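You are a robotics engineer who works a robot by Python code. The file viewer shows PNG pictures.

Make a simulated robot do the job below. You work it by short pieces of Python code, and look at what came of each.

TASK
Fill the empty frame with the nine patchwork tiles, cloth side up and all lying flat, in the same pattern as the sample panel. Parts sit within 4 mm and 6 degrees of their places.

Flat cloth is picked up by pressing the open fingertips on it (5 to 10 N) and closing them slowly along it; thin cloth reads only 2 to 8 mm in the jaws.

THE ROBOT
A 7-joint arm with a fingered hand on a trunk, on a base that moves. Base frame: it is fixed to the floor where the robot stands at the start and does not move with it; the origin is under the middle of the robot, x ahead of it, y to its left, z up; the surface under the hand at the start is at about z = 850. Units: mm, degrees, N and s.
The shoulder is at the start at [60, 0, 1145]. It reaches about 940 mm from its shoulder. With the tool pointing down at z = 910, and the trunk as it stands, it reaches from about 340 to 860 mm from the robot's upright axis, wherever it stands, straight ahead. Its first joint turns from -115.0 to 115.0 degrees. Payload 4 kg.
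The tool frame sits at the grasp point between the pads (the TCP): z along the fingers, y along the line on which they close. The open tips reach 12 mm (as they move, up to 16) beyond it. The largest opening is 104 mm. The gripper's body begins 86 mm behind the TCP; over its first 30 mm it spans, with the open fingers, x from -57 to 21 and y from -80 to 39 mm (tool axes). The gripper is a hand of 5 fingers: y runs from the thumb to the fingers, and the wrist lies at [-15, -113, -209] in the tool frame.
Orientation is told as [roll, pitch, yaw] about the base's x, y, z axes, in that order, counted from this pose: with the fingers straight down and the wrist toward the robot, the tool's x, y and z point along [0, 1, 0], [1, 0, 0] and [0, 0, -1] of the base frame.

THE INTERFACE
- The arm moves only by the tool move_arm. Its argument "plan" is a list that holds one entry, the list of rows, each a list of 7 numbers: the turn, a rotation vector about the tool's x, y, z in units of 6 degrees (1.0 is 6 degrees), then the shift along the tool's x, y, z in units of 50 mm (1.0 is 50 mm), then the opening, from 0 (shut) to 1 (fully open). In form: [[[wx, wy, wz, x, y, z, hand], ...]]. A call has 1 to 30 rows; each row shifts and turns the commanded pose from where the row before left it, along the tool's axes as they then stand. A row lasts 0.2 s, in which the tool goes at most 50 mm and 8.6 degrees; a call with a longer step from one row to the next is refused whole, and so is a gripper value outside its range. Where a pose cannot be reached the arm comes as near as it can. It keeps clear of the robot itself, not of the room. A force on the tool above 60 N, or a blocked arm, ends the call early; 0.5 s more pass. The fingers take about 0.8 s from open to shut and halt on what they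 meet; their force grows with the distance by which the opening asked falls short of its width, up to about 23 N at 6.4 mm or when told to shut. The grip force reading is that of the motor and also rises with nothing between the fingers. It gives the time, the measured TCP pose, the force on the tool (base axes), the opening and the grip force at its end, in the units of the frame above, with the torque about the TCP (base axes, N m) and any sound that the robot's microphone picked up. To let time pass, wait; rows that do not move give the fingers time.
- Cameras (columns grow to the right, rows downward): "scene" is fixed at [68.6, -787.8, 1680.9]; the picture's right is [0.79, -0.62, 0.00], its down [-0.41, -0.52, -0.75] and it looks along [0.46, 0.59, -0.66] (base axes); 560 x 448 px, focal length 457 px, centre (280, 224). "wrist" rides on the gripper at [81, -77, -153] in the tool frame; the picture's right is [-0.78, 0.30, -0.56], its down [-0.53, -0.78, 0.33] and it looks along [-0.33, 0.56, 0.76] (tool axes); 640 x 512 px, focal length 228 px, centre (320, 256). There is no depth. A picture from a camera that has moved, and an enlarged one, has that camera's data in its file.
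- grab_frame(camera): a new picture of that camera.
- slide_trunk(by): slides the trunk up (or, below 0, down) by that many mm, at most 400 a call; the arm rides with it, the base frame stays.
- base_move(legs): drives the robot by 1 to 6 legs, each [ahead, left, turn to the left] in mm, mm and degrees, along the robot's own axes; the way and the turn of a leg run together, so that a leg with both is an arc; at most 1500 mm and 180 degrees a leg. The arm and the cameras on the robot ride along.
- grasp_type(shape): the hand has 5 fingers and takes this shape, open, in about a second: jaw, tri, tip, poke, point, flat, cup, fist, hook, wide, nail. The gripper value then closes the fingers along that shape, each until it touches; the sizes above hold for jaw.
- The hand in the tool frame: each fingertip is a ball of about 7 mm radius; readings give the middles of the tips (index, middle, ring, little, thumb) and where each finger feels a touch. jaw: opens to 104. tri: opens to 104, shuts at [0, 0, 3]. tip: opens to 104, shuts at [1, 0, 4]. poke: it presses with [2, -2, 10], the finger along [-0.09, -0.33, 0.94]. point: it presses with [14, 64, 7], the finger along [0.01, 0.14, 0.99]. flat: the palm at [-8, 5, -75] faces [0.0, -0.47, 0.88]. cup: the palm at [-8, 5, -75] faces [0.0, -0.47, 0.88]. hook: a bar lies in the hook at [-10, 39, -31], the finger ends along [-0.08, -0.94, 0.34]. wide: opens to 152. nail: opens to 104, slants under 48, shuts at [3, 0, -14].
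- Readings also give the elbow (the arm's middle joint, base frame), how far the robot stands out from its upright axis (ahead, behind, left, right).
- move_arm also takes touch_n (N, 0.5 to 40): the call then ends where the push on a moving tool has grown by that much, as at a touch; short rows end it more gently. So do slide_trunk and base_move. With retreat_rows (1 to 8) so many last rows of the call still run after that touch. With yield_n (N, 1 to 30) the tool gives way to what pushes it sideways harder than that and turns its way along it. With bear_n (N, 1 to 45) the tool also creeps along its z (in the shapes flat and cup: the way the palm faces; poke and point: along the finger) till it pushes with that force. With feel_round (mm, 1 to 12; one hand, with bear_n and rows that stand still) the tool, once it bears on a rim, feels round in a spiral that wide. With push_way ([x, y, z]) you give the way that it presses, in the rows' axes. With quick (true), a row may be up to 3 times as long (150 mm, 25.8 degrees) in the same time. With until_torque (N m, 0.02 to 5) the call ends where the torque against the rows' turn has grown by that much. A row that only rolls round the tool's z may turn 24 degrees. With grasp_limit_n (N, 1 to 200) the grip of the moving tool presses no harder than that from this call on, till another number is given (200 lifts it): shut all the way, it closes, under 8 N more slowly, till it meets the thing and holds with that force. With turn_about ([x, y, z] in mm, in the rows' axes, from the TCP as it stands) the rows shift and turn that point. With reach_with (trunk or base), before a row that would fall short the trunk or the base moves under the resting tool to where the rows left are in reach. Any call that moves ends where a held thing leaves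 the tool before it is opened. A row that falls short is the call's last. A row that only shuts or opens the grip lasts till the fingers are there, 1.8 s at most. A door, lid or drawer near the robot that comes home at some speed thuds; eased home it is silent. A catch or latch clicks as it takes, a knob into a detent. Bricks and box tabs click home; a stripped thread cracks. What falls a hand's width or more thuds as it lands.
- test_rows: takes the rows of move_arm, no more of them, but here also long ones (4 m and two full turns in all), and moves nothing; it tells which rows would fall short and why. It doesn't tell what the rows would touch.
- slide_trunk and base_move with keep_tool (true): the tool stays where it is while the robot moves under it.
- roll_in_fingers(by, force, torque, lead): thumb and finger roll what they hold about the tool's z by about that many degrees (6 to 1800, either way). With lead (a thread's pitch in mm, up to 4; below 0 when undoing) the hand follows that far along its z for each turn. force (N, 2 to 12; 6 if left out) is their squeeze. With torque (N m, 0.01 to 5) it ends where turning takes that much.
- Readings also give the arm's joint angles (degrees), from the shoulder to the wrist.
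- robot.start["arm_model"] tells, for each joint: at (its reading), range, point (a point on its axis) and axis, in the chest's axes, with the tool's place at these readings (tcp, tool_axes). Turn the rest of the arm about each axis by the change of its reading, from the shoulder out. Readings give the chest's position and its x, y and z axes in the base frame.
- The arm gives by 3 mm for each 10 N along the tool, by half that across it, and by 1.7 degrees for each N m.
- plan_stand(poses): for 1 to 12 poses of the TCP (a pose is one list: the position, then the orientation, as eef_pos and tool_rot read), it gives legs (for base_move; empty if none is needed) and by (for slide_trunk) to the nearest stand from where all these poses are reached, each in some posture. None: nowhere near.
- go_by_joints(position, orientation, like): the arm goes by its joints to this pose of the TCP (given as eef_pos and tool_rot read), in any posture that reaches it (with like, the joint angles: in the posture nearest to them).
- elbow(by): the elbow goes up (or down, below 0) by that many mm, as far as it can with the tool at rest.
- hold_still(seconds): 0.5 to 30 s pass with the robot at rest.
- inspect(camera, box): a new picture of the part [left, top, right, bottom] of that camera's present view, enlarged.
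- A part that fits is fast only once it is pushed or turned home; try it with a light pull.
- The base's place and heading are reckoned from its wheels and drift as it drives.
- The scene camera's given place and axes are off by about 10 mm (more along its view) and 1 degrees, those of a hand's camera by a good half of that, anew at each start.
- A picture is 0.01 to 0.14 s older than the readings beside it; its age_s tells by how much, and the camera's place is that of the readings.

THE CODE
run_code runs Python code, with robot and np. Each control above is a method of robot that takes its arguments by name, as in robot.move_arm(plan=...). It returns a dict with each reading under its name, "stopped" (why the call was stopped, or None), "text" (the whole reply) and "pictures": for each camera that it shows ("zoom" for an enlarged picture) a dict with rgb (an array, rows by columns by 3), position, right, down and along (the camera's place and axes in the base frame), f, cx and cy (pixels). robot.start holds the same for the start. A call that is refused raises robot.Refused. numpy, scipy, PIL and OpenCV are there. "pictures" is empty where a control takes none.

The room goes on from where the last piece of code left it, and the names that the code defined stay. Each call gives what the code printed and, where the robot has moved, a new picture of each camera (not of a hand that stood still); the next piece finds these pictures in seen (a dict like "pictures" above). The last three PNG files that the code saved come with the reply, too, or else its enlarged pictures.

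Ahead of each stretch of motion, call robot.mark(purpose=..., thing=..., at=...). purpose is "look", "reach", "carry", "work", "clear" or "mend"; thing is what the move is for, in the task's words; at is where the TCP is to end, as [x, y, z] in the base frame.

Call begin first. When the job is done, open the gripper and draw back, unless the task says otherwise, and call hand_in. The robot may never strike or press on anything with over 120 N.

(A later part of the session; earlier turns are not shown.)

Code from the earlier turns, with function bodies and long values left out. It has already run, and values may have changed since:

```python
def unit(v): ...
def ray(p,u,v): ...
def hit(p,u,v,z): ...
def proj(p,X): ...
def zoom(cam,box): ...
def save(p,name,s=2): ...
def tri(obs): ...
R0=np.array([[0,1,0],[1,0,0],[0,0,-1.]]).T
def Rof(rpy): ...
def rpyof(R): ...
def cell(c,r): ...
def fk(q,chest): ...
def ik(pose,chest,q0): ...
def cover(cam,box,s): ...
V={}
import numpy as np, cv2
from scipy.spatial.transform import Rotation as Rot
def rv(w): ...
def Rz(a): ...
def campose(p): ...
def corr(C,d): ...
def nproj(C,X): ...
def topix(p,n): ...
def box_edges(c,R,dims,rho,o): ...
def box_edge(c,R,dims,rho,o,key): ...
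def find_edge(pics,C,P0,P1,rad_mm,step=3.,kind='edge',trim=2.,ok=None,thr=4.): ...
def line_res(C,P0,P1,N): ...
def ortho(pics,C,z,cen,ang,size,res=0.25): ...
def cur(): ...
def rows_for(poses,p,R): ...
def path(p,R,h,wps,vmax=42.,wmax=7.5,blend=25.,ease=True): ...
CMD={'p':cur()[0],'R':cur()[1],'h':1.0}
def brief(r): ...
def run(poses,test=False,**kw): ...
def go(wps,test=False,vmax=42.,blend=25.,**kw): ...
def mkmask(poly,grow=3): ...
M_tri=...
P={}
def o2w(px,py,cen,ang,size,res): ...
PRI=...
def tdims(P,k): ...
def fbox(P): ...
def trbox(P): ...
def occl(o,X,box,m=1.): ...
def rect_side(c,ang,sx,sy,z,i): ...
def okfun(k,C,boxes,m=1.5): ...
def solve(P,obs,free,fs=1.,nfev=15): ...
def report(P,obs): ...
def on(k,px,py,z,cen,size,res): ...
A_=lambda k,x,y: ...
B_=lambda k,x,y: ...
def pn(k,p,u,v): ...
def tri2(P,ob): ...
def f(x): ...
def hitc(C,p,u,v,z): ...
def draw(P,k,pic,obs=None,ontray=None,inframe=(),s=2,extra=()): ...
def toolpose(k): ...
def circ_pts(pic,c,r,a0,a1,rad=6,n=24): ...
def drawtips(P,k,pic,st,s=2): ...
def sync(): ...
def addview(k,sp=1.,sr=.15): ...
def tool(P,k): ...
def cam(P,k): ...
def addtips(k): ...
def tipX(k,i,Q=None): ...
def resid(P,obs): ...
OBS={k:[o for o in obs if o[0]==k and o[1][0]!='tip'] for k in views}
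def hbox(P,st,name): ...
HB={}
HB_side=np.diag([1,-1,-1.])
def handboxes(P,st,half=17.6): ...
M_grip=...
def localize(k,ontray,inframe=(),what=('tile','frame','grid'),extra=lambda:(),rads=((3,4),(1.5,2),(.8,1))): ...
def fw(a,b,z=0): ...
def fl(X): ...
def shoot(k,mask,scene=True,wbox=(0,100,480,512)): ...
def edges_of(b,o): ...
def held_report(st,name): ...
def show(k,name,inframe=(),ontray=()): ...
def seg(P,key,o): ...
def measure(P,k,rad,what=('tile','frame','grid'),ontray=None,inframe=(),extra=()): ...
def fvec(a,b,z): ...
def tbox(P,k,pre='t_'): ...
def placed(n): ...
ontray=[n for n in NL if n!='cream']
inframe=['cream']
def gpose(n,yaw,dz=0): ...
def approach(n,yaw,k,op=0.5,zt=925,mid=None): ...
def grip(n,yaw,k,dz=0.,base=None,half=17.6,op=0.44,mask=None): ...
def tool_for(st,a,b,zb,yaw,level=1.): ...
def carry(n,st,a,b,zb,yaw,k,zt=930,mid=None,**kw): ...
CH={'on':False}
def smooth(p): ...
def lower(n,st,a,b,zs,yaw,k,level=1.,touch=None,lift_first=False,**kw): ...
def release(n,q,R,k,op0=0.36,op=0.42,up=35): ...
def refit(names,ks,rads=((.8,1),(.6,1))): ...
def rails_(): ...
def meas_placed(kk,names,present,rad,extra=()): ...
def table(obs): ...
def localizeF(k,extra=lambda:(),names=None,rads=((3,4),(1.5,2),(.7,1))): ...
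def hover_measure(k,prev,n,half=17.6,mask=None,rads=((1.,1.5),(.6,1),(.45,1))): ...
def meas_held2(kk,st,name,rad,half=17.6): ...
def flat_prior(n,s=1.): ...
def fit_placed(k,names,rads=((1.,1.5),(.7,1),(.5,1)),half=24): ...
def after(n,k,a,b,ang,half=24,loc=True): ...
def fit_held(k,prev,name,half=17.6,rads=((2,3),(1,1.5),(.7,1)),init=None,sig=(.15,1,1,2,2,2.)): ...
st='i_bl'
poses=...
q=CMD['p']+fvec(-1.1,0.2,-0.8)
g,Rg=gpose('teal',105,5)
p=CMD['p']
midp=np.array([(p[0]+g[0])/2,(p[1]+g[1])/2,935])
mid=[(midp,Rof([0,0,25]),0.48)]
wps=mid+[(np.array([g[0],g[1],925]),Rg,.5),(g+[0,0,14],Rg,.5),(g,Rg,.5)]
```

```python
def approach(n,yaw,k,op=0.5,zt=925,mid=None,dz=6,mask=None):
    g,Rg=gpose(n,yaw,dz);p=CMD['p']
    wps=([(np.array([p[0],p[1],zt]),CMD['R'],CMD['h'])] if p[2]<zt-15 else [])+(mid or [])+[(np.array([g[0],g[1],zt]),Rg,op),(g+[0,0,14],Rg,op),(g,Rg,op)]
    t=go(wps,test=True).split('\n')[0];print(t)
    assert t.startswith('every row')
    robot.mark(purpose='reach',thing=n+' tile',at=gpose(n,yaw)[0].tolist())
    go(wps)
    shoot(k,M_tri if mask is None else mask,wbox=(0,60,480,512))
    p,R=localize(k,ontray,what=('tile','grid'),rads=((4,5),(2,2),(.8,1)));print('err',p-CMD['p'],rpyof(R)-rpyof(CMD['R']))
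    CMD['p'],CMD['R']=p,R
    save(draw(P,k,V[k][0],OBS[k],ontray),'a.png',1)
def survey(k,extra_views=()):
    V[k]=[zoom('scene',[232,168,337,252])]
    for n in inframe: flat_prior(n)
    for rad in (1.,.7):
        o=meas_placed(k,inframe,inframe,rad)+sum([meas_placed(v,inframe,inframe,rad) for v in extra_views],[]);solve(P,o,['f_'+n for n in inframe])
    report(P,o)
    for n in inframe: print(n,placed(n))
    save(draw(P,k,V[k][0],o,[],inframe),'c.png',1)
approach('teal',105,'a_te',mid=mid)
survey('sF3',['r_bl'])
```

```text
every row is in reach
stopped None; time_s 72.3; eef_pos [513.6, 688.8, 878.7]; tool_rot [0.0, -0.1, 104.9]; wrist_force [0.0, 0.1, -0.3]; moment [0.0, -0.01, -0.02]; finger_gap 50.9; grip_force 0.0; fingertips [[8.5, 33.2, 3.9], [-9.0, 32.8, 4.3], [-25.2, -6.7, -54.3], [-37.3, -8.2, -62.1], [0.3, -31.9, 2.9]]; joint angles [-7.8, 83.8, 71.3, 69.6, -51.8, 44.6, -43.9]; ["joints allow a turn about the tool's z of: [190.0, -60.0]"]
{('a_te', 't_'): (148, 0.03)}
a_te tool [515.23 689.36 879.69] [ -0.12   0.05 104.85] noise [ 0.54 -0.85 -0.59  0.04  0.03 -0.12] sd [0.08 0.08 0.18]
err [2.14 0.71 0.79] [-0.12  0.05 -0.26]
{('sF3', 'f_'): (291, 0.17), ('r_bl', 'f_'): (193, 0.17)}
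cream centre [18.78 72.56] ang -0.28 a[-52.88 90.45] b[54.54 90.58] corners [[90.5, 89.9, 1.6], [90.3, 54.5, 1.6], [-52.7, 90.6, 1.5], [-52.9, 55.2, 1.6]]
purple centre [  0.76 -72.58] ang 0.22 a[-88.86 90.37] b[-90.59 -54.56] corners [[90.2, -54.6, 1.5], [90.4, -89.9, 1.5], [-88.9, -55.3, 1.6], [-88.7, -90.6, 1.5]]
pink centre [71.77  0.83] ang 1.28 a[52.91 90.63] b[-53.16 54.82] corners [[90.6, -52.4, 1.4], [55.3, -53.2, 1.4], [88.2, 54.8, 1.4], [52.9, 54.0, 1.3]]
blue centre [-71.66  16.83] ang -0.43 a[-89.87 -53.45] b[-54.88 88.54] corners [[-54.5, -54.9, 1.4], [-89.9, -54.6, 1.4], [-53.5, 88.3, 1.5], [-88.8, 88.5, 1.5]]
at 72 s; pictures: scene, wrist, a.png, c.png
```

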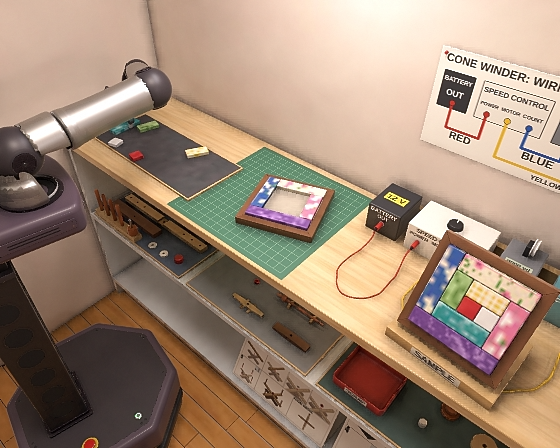

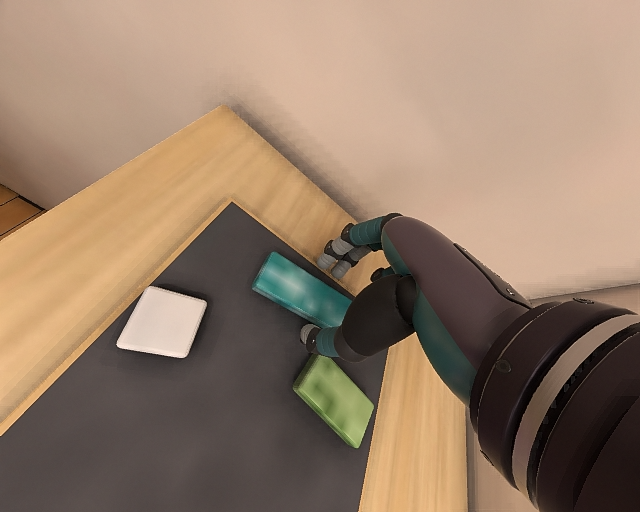

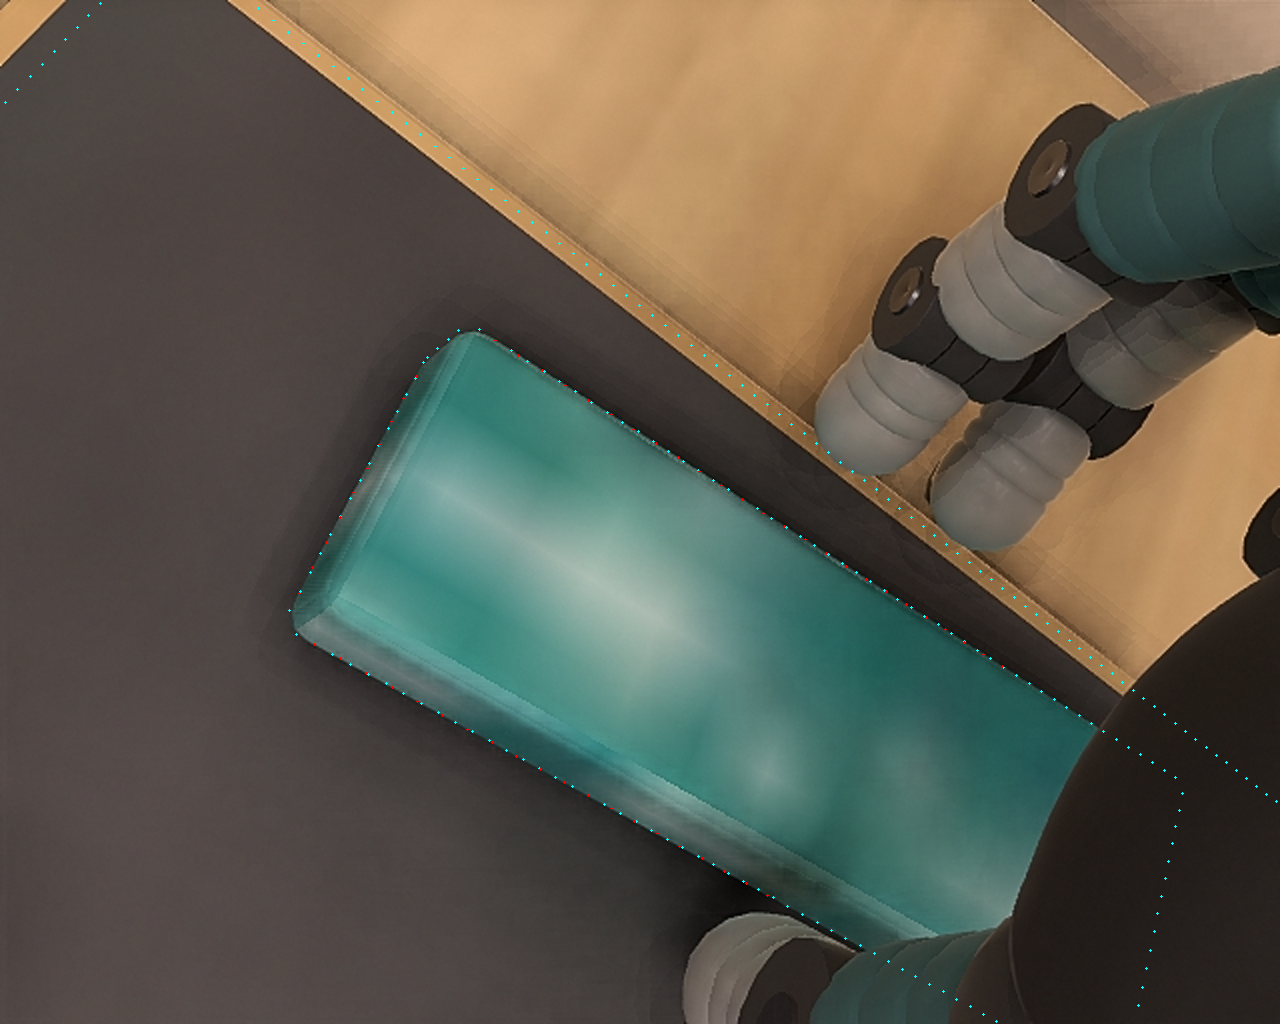

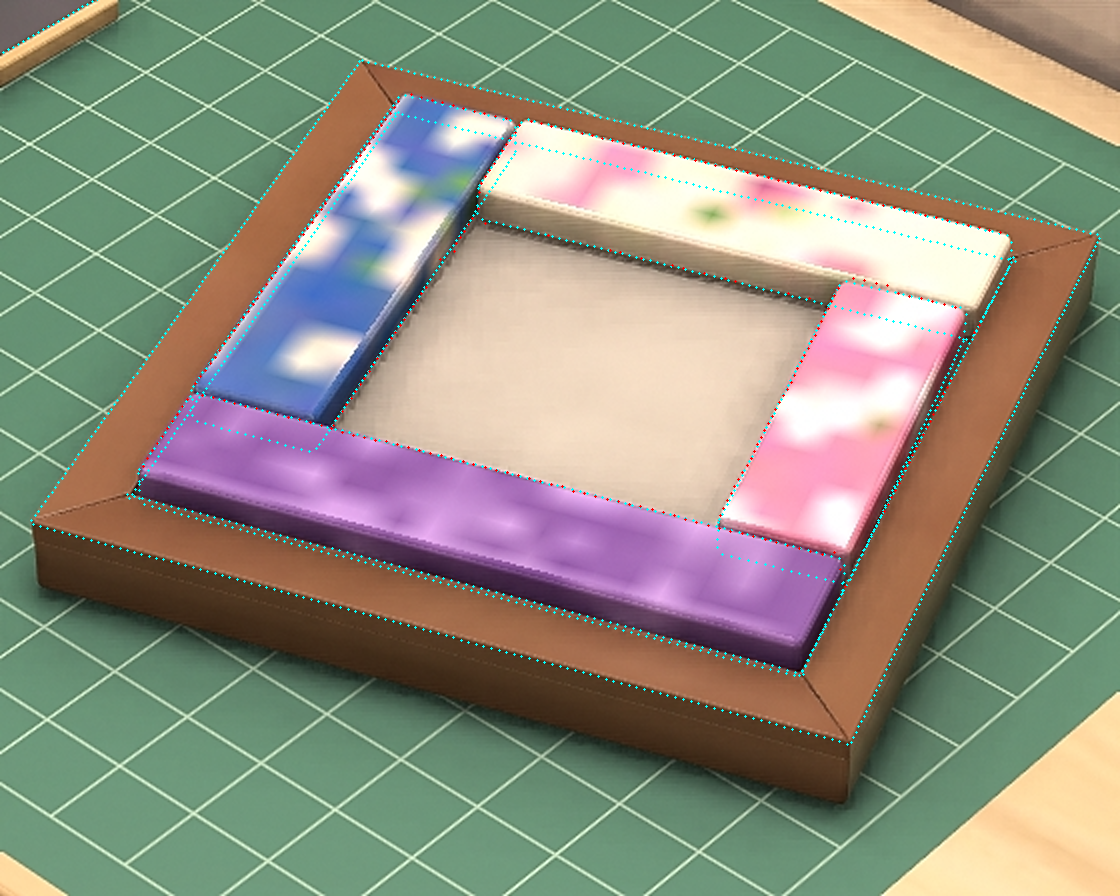

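```python
ZG=873.05
def grip(n,yaw,k,dz=0.,base=None,half=17.6,op=0.44,mask=None,scene=True):
    g,Rg=gpose(n,yaw,dz)
    run([((g+CMD['p'])/2,Rg,CMD['h']),(g,Rg,CMD['h']),(g,Rg,op),(g,Rg,0.0),(g,Rg,0.0)],grasp_limit_n=8)
    shoot(k,M_grip if mask is None else mask,scene=True,wbox=(0,60,480,512))
    HB[k]=HB_side if base is None else base;P['h_'+k]=np.array([-.3,0,7.8+dz,0,0,0.])
    ontray.remove(n)
    p,R=localize(k,ontray,what=('tile','grid'),extra=lambda:[hbox(P,k,n)],rads=((3,4),(1.5,2),(.8,1)));print('err',p-CMD['p'],rpyof(R)-rpyof(CMD['R']))
    x,y,a=P['t_'+n];c=np.array([x,y,P['ztray'][0]+P['tile'][2]/2]);loc=R.T@(c-p)
    Rl=R.T@Rz(rpyof(R)[2])@R0;w=Rot.from_matrix(Rl).as_rotvec(degrees=True)
    if not scene: Vs=V.pop('s'+k)
    fit_held(k,k,n,half,rads=((2,3),(1,1.5),(.6,1)),init=[loc[0],0,loc[2],w[0],w[1],0],sig=(.5,1.5,.3,.7,.4,2))
    if not scene: V['s'+k]=Vs
    c,Rt,_=hbox(P,k,n);print('tile',c,Rot.from_matrix(Rt).as_euler('xyz',degrees=True))
    CMD['p'],CMD['R']=p,R;show(k,n,(),ontray)
grip('teal',105,'g_te',dz=0.8,scene=False)
```

```text
stopped None; time_s 75.1; eef_pos [512.6, 689.6, 873.3]; tool_rot [0.1, 0.1, 105.5]; wrist_force [-0.5, 0.0, 0.3]; moment [-0.03, 0.02, 0.0]; finger_gap 33.2; grip_force 8.2; fingertips [[9.3, 23.7, 4.2], [-9.0, 22.8, 4.7], [-24.7, -6.9, -62.4], [-36.2, -7.2, -68.5], [1.2, -23.8, 1.7]]; joint angles [-7.9, 84.5, 71.0, 69.5, -51.8, 44.5, -44.7]; ['mean force: [0.02, 0.12, 0.15]', 'touch: [[8.6, 17.2, 4.1], [-8.8, 17.0, 4.1], -, -, [0.5, -17.6, 2.1]]', "joints allow a turn about the tool's z of: [190.0, -70.0]"]
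{('g_te', 't_'): (104, 0.02)}
g_te tool [513.78 688.48 872.87] [ -0.07   0.19 105.34] noise [ 0.84 -0.83  0.22  0.    0.01 -0.02] sd [0.1  0.08 0.25]
err [ 0.69 -0.17 -0.98] [-0.07  0.19  0.23]
{('g_te', 'h'): (58, 0.04)}
h [ 0.32 -0.15  7.46 -0.26  0.03 -0.21] sd [0.12 0.23 0.28 0.64 0.37 0.34]
tile [513.52 688.23 865.41] [  -0.08    0.04 -164.45]
at 75 s; pictures: scene, wrist, a.png, b.png
```

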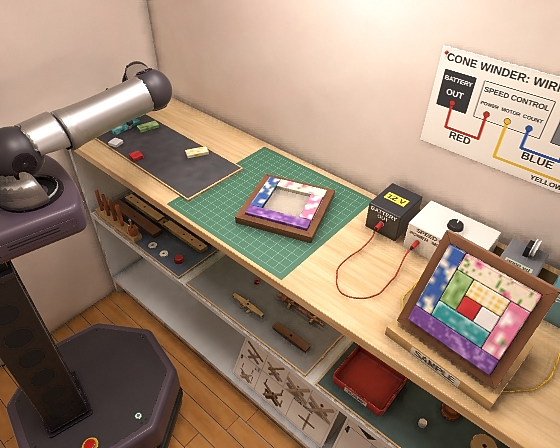

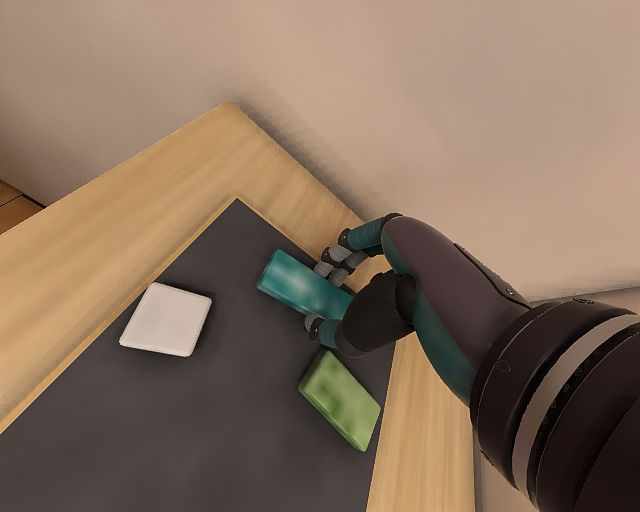

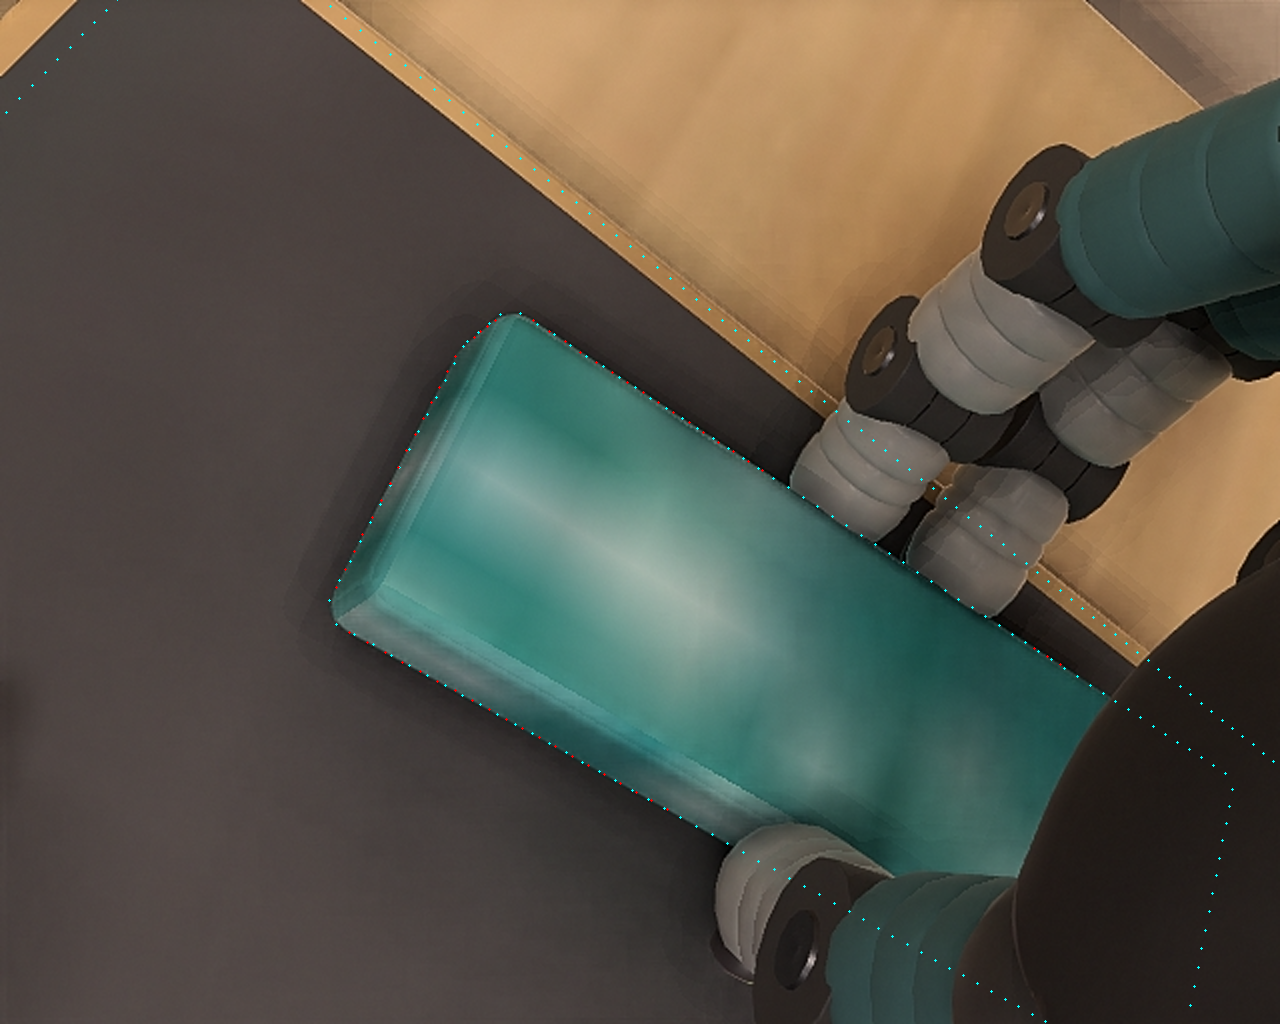

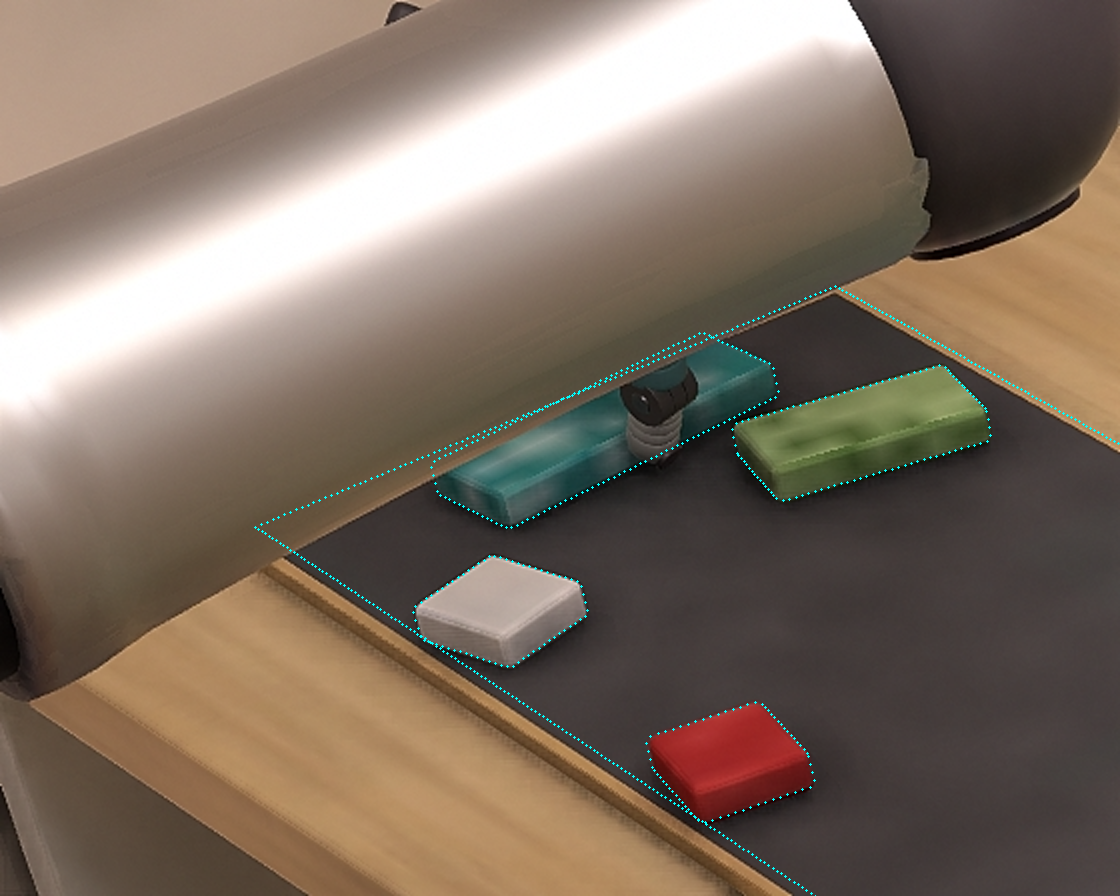

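```python
def tool_for(st,a,b,zb,yaw,level=1.,ta=0.,tb=0.):
    """ta>0: right side lower; tb>0: far side lower"""
    h=P['h_'+st].copy();F=Rz(P['frame'][2]);Rt=F@rv([ta,tb,0])@F.T@Rof([0,0,P['frame'][2]+yaw]);R=Rt@rv(h[3:]*[level,level,1]).T
    return fw(a,b,P['frame'][6]+zb+P['tile'][2]/2)-R@h[:3],R
F=Rz(P['frame'][2]);print(F@rv([2,0,0])@F.T@fvec(50,0,0),F@rv([0,2,0])@F.T@fvec(0,50,0))
def carry(n,st,a,b,zb,yaw,k,zt=930,mid=None,ta=0,tb=0,**kw):
    hv,Rh=tool_for(st,a,b,zb,yaw,.5,ta,tb);p,R=CMD['p'],CMD['R']
    wps=[(np.array([p[0],p[1],zt]),R,0)]+(mid or [])+[(np.array([hv[0],hv[1],zt]),Rh,0),(hv+[0,0,8],Rh,0),(hv,Rh,0)]
    t=go(wps,test=True).split('\n')[0];print(t);assert t.startswith('every row')
    robot.mark(purpose='carry',thing=n+' tile',at=(hv-[0,0,zb-13]).tolist())
    go(wps,vmax=40)
    hover_measure(k,st,n,**kw)
carry('teal','g_te',-0.8,-35,22,0,'h_te',zt=932,ta=2.5,rads=((1.5,2),(.8,1)))
```

```text
[ 26.01 -42.67  -1.74] [42.67 26.01 -1.74]
every row is in reach
stopped None; time_s 81.0; eef_pos [666.8, -22.3, 902.7]; tool_rot [2.7, 0.2, 31.2]; wrist_force [0.0, 0.6, -0.2]; moment [0.03, -0.01, 0.01]; finger_gap 32.7; grip_force 8.3; fingertips [[8.5, 21.7, 3.8], [-7.7, 21.5, 4.2], [-25.0, -3.7, -65.0], [-37.0, -4.9, -69.4], [1.2, -23.8, 1.7]]; joint angles [68.1, 78.4, 68.4, 74.5, -44.2, 44.3, -44.3]; ['touch: [[8.9, 17.8, 4.0], [-8.6, 17.2, 3.7], -, -, [-0.2, -17.9, 1.9]]', "joints allow a turn about the tool's z of: [200.0, -80.0]"]
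{('h_te', 'grid'): (145, 0.06), ('h_te', 'fout'): (49, 0.11), ('h_te', 'f_'): (177, 0.2)}
h_te tool [666.7  -21.67 902.54] [ 2.64  0.19 31.18] noise [-0.43 -0.65  0.29 -0.03  0.05 -0.04] sd [0.07 0.06 0.08]
err(frame axes) [ 0.02 -2.66 -2.73] [0.15 0.05 0.01]
{('h_te', 'h'): (58, 0.06), ('sh_te', 'h'): (33, 0.14)}
h [ 0.21 -0.46  7.44 -0.04  0.01 -0.18] sd [0.09 0.27 0.37 0.81 0.57 0.45]
held teal centre [ -0.68 -37.98  25.2 ] euler [ 0.14 -2.65 89.98] 
 bottom corners [[52.6, -20.34, 16.77], [52.59, -55.68, 16.86], [-54.5, -20.3, 21.73], [-54.51, -55.64, 21.81]] half 90.6346161658465
at 81 s; pictures: scene, wrist, a.png, b.png
```

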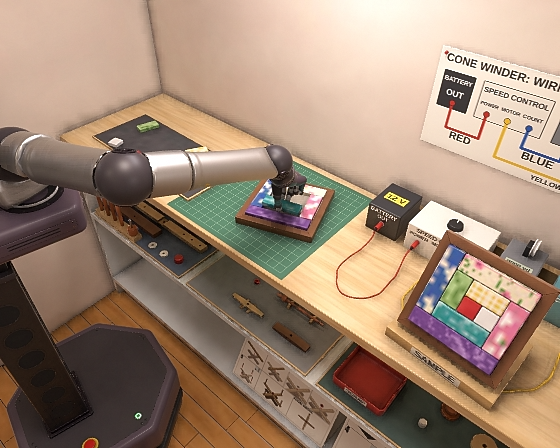

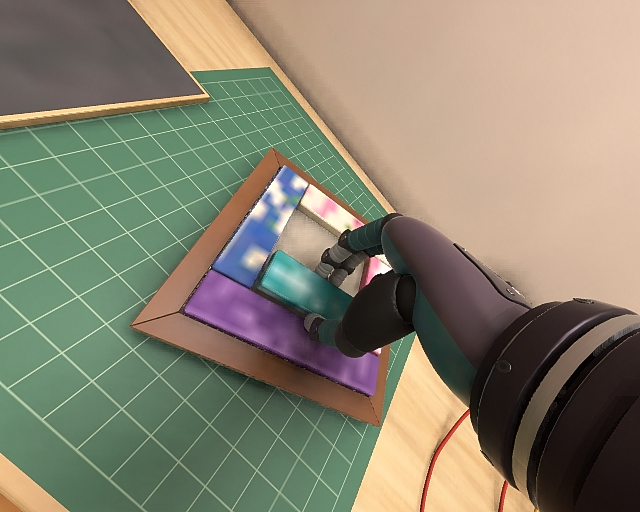

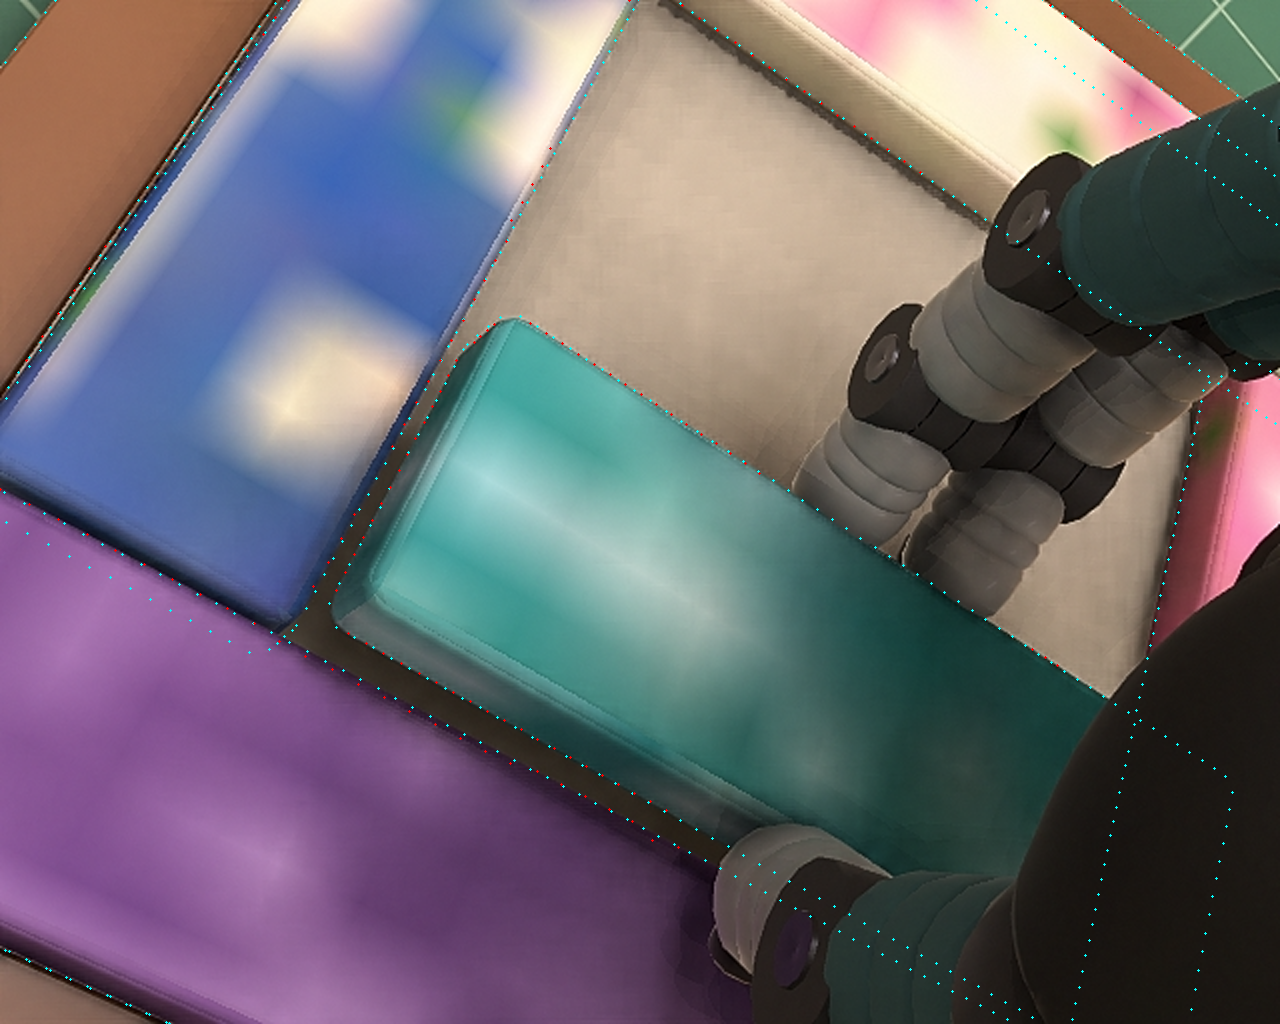

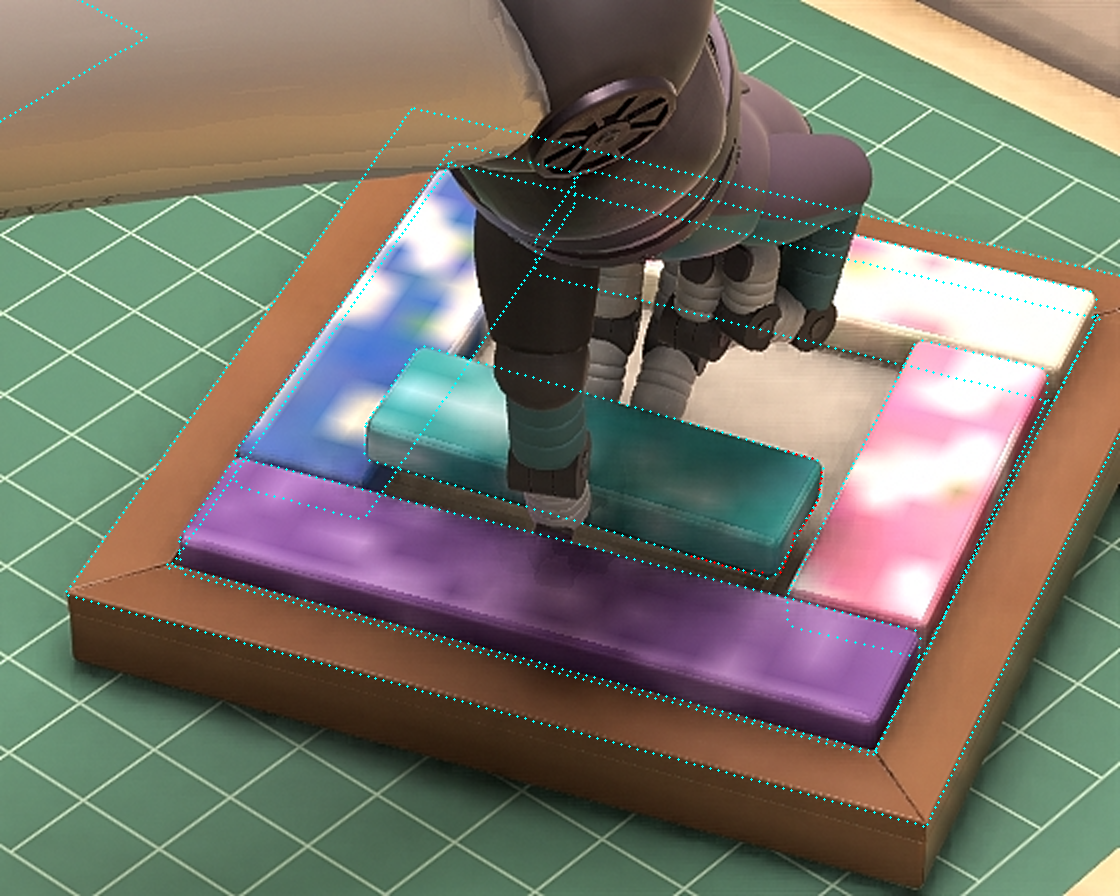

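```python
def joint(k,n,scene_views,names=None):
    names=names or inframe
    for m in names: flat_prior(m,.6)
    for rad in (.8,.5):
        ex=[hbox(P,k,n)] if n else []
        o=[x for x in OBS[k] if x[1][0]!='f_']+meas_placed(k,inframe,inframe,rad,ex)+sum([meas_placed(v,inframe,inframe,rad+.2) for v in scene_views],[])
        solve(P,o,['f_'+m for m in names]+['n_'+k])
    report(P,o)
    for m in names: print(m,placed(m))
    CMD['p'],CMD['R']=tool(P,k)
joint('h_te','teal',['sF3']);held_report('h_te','teal')
st='h_te'
poses=[(*tool_for(st,a,b,z,0,1,ta=2.5),0) for a,b,z in [(-.9,-35.5,19),(-1.0,-35,17.5),(-1.0,-35,15.5),(-1.0,-35,14.0),(0.2,-35.8,13.8),(1.4,-36.7,13.8)]]
robot.mark(purpose='carry',thing='teal tile',at=poses[-1][0].tolist())
run(poses,touch_n=4)
hover_measure('i_te',st,'teal',rads=((1.5,2),(.8,1)))
```

```text
{('h_te', 'grid'): (145, 0.06), ('h_te', 'fout'): (49, 0.11), ('h_te', 'f_'): (145, 0.09), ('sF3', 'f_'): (290, 0.15)}
cream centre [18.91 72.69] ang 0.03 a[-52.67 90.50] b[54.99 90.39] corners [[90.5, 90.4, 1.5], [90.5, 55.1, 1.6], [-52.7, 90.3, 1.5], [-52.7, 55.0, 1.5]]
purple centre [  0.66 -72.57] ang 0.21 a[-88.96 90.27] b[-90.57 -54.57] corners [[90.1, -54.6, 1.3], [90.3, -89.9, 1.3], [-89.0, -55.2, 1.5], [-88.8, -90.6, 1.5]]
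pink centre [72.32  0.88] ang 0.09 a[54.57 90.08] b[-52.75 54.52] corners [[90.1, -52.7, 1.5], [54.7, -52.8, 1.5], [89.9, 54.5, 1.5], [54.6, 54.5, 1.5]]
blue centre [-71.47  17.27] ang -0.98 a[-90.36 -52.59] b[-54.60 89.14] corners [[-55.0, -54.6, 1.5], [-90.4, -54.0, 1.5], [-52.6, 88.5, 1.6], [-87.9, 89.1, 1.6]]
held teal centre [ -0.69 -38.    25.19] euler [ 0.13 -2.65 89.97] 
 bottom corners [[52.59, -20.37, 16.76], [52.58, -55.7, 16.84], [-54.51, -20.32, 21.71], [-54.52, -55.66, 21.79]] half 90.6346161658465
stopped None; time_s 82.8; eef_pos [669.0, -20.9, 896.8]; tool_rot [2.7, 0.2, 31.2]; wrist_force [-0.4, 0.6, 0.0]; moment [0.0, -0.01, 0.03]; finger_gap 32.6; grip_force 8.0; fingertips [[8.5, 21.7, 3.8], [-9.1, 22.1, 3.5], [-25.0, -3.7, -65.0], [-37.0, -4.9, -69.4], [1.1, -24.2, 2.5]]; joint angles [67.6, 79.1, 68.0, 73.8, -44.1, 44.0, -44.8]; ['touch: [[7.9, 17.5, 5.1], [-9.2, 17.1, 4.0], -, -, [1.3, -16.9, 1.4]]', "joints allow a turn about the tool's z of: [200.0, -80.0]"]
{('i_te', 'grid'): (139, 0.06), ('i_te', 'fout'): (52, 0.1), ('i_te', 'f_'): (180, 0.14)}
i_te tool [669.14 -21.86 896.82] [ 2.65  0.15 31.18] noise [ 0.24 -0.73  0.25  0.04  0.02  0.02] sd [0.06 0.06 0.07]
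err(frame axes) [-0.64  0.73 -0.24] [ 0.16  0.1  -0.01]
{('i_te', 'h'): (58, 0.12), ('si_te', 'h'): (23, 0.32)}
h [ 0.21 -0.44  7.83 -2.27 -0.55  1.09] sd [0.1  0.29 0.41 0.95 0.63 0.49]
held teal centre [  0.72 -35.96  19.1 ] euler [-2.07 -2.11 88.71] 
 bottom corners [[54.49, -19.3, 11.85], [53.64, -54.6, 10.57], [-52.63, -16.88, 15.81], [-53.48, -52.18, 14.53]] half 90.6346161658465
at 83 s; pictures: scene, wrist, a.png, b.png
```

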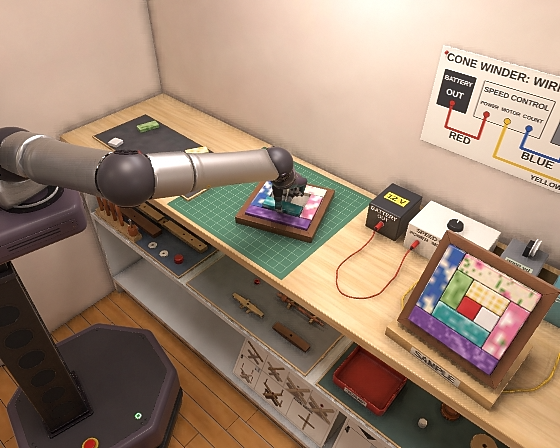

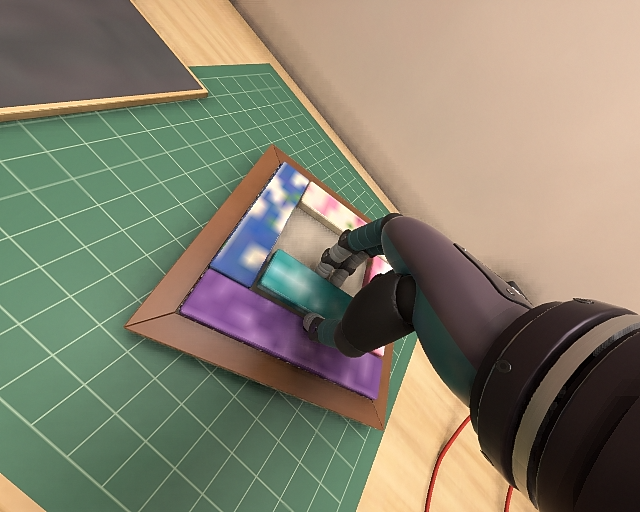

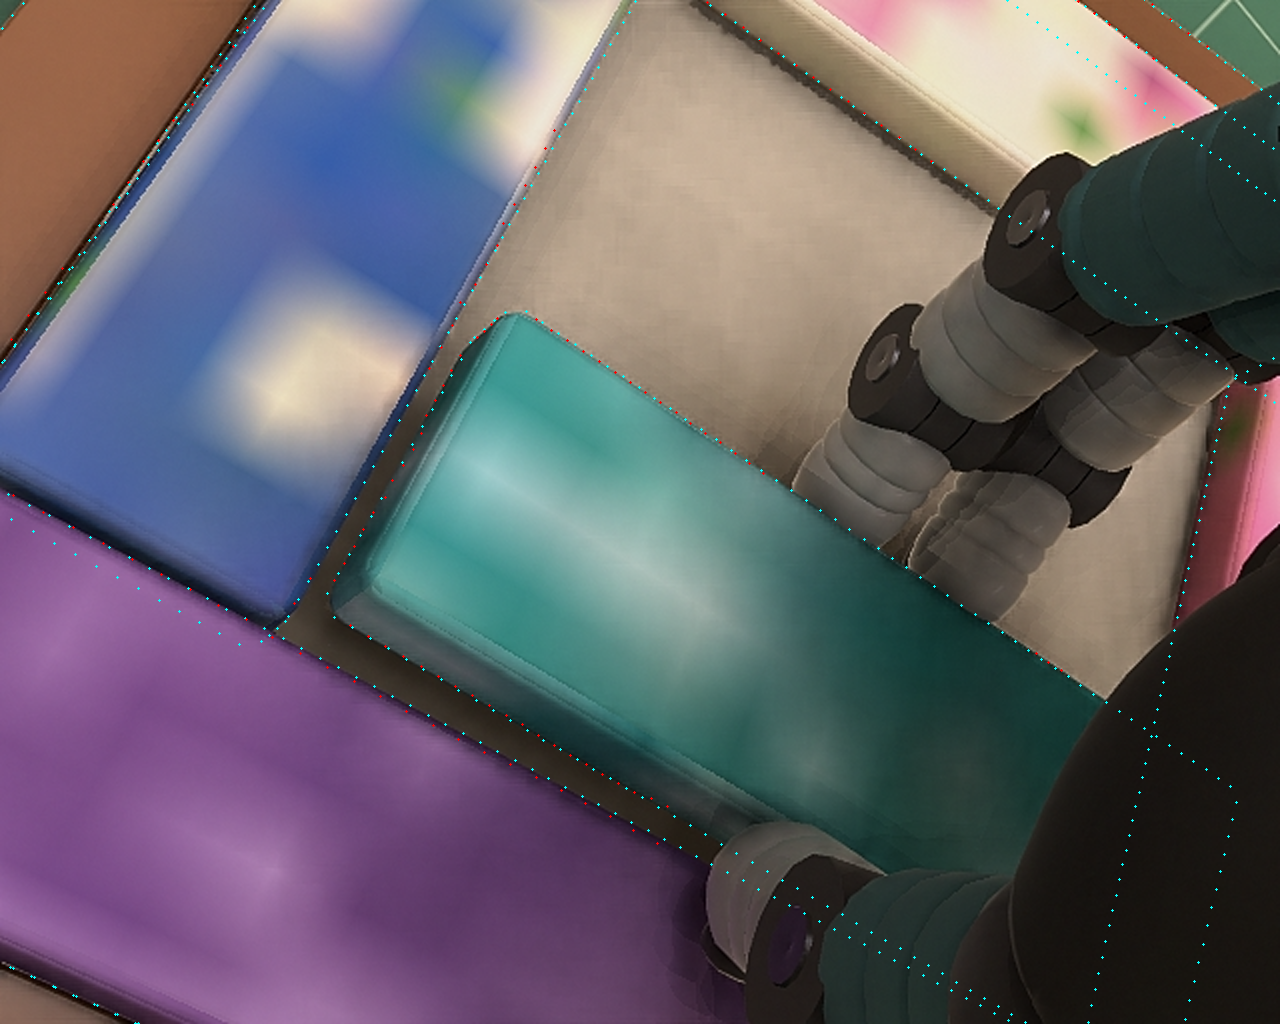

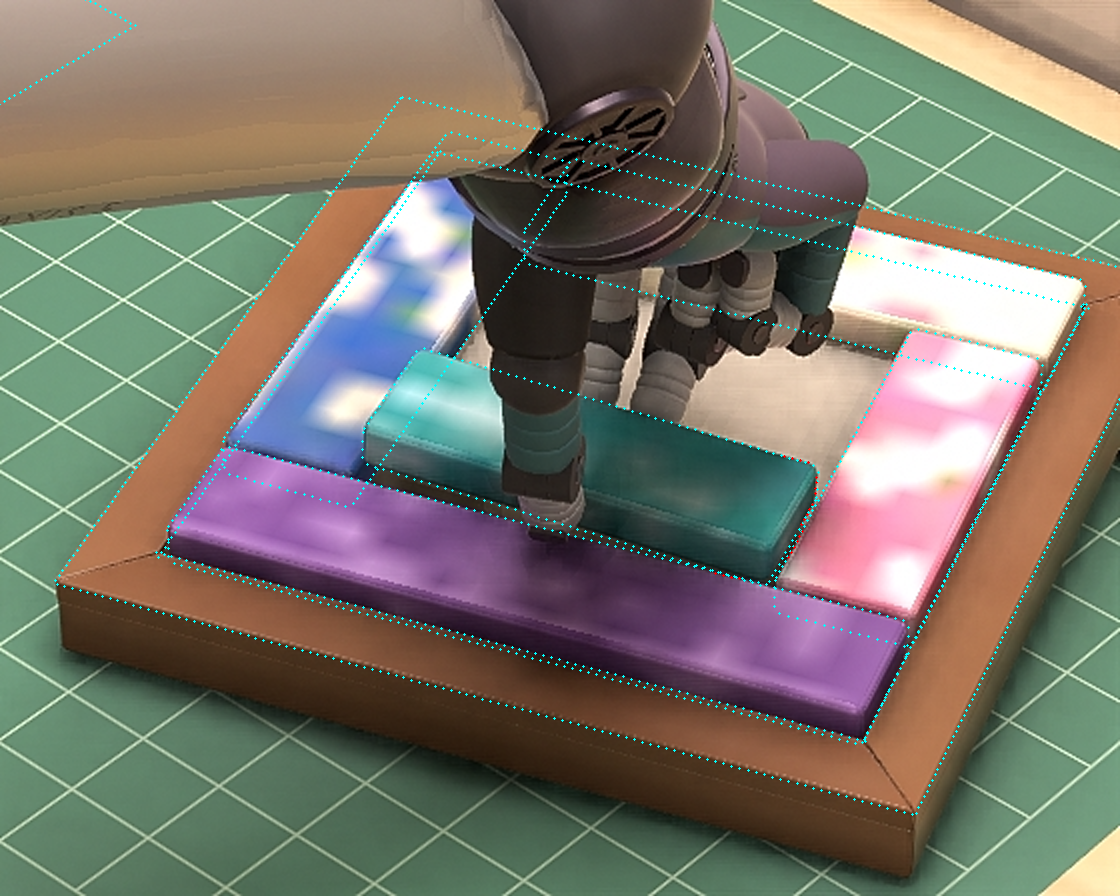

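```python
k='i_te'
V['s'+k]=[zoom('scene',[240,168,333,242])]
P['h_'+k]=np.array([.21,-.45,7.5,0,0,.4]);PRI['h_'+k]=(P['h_'+k].copy(),np.array([.15,.7,.3,.6,1,1.5]))
CH['on']=True
for rad in (1,.6):
    CH['on']=False;o=meas_held2(k,k,'teal',rad*.7);CH['on']=True;o+=meas_held2('s'+k,k,'teal',rad+.4);SD=solve(P,o,['h_'+k],1)
CH['on']=False
OBS['h'+k]=o;table(o);print(P['h_'+k],SD['h_'+k]);held_report(k,'teal')
im=draw(P,'s'+k,V['s'+k][0],o,[],inframe,extra=edges_of(hbox(P,k,'teal'),cam(P,'s0')[0]),s=4)
save(im[500:1500,800:2100],'a.png',1)
save(cv2.resize(V['s'+k][0]['rgb'].astype(np.uint8),None,fx=4,fy=4,interpolation=cv2.INTER_CUBIC)[500:1500,800:2100],'b.png',1)
```

```text
i_te ('h', 'i_te', 'teal', (0, -1, 1)) 19 -0.0 0.07
i_te ('h', 'i_te', 'teal', (0, 1, -1)) 20 -0.04 0.12
i_te ('h', 'i_te', 'teal', (1, 1, -1)) 15 -0.17 0.17
si_te ('h', 'i_te', 'teal', (1, -1, -1)) 15 0.08 0.19
[ 0.26 -0.49  7.46  0.05 -0.31  0.9 ] [0.09 0.2  0.24 0.49 0.51 0.41]
held teal centre [  0.69 -36.01  19.47] euler [ 0.24 -2.33 88.91] 
 bottom corners [[54.34, -19.39, 11.3], [53.67, -54.72, 11.45], [-52.77, -17.34, 15.66], [-53.44, -52.67, 15.81]] half 90.6346161658465
at 83 s; pictures: a.png, b.png
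```

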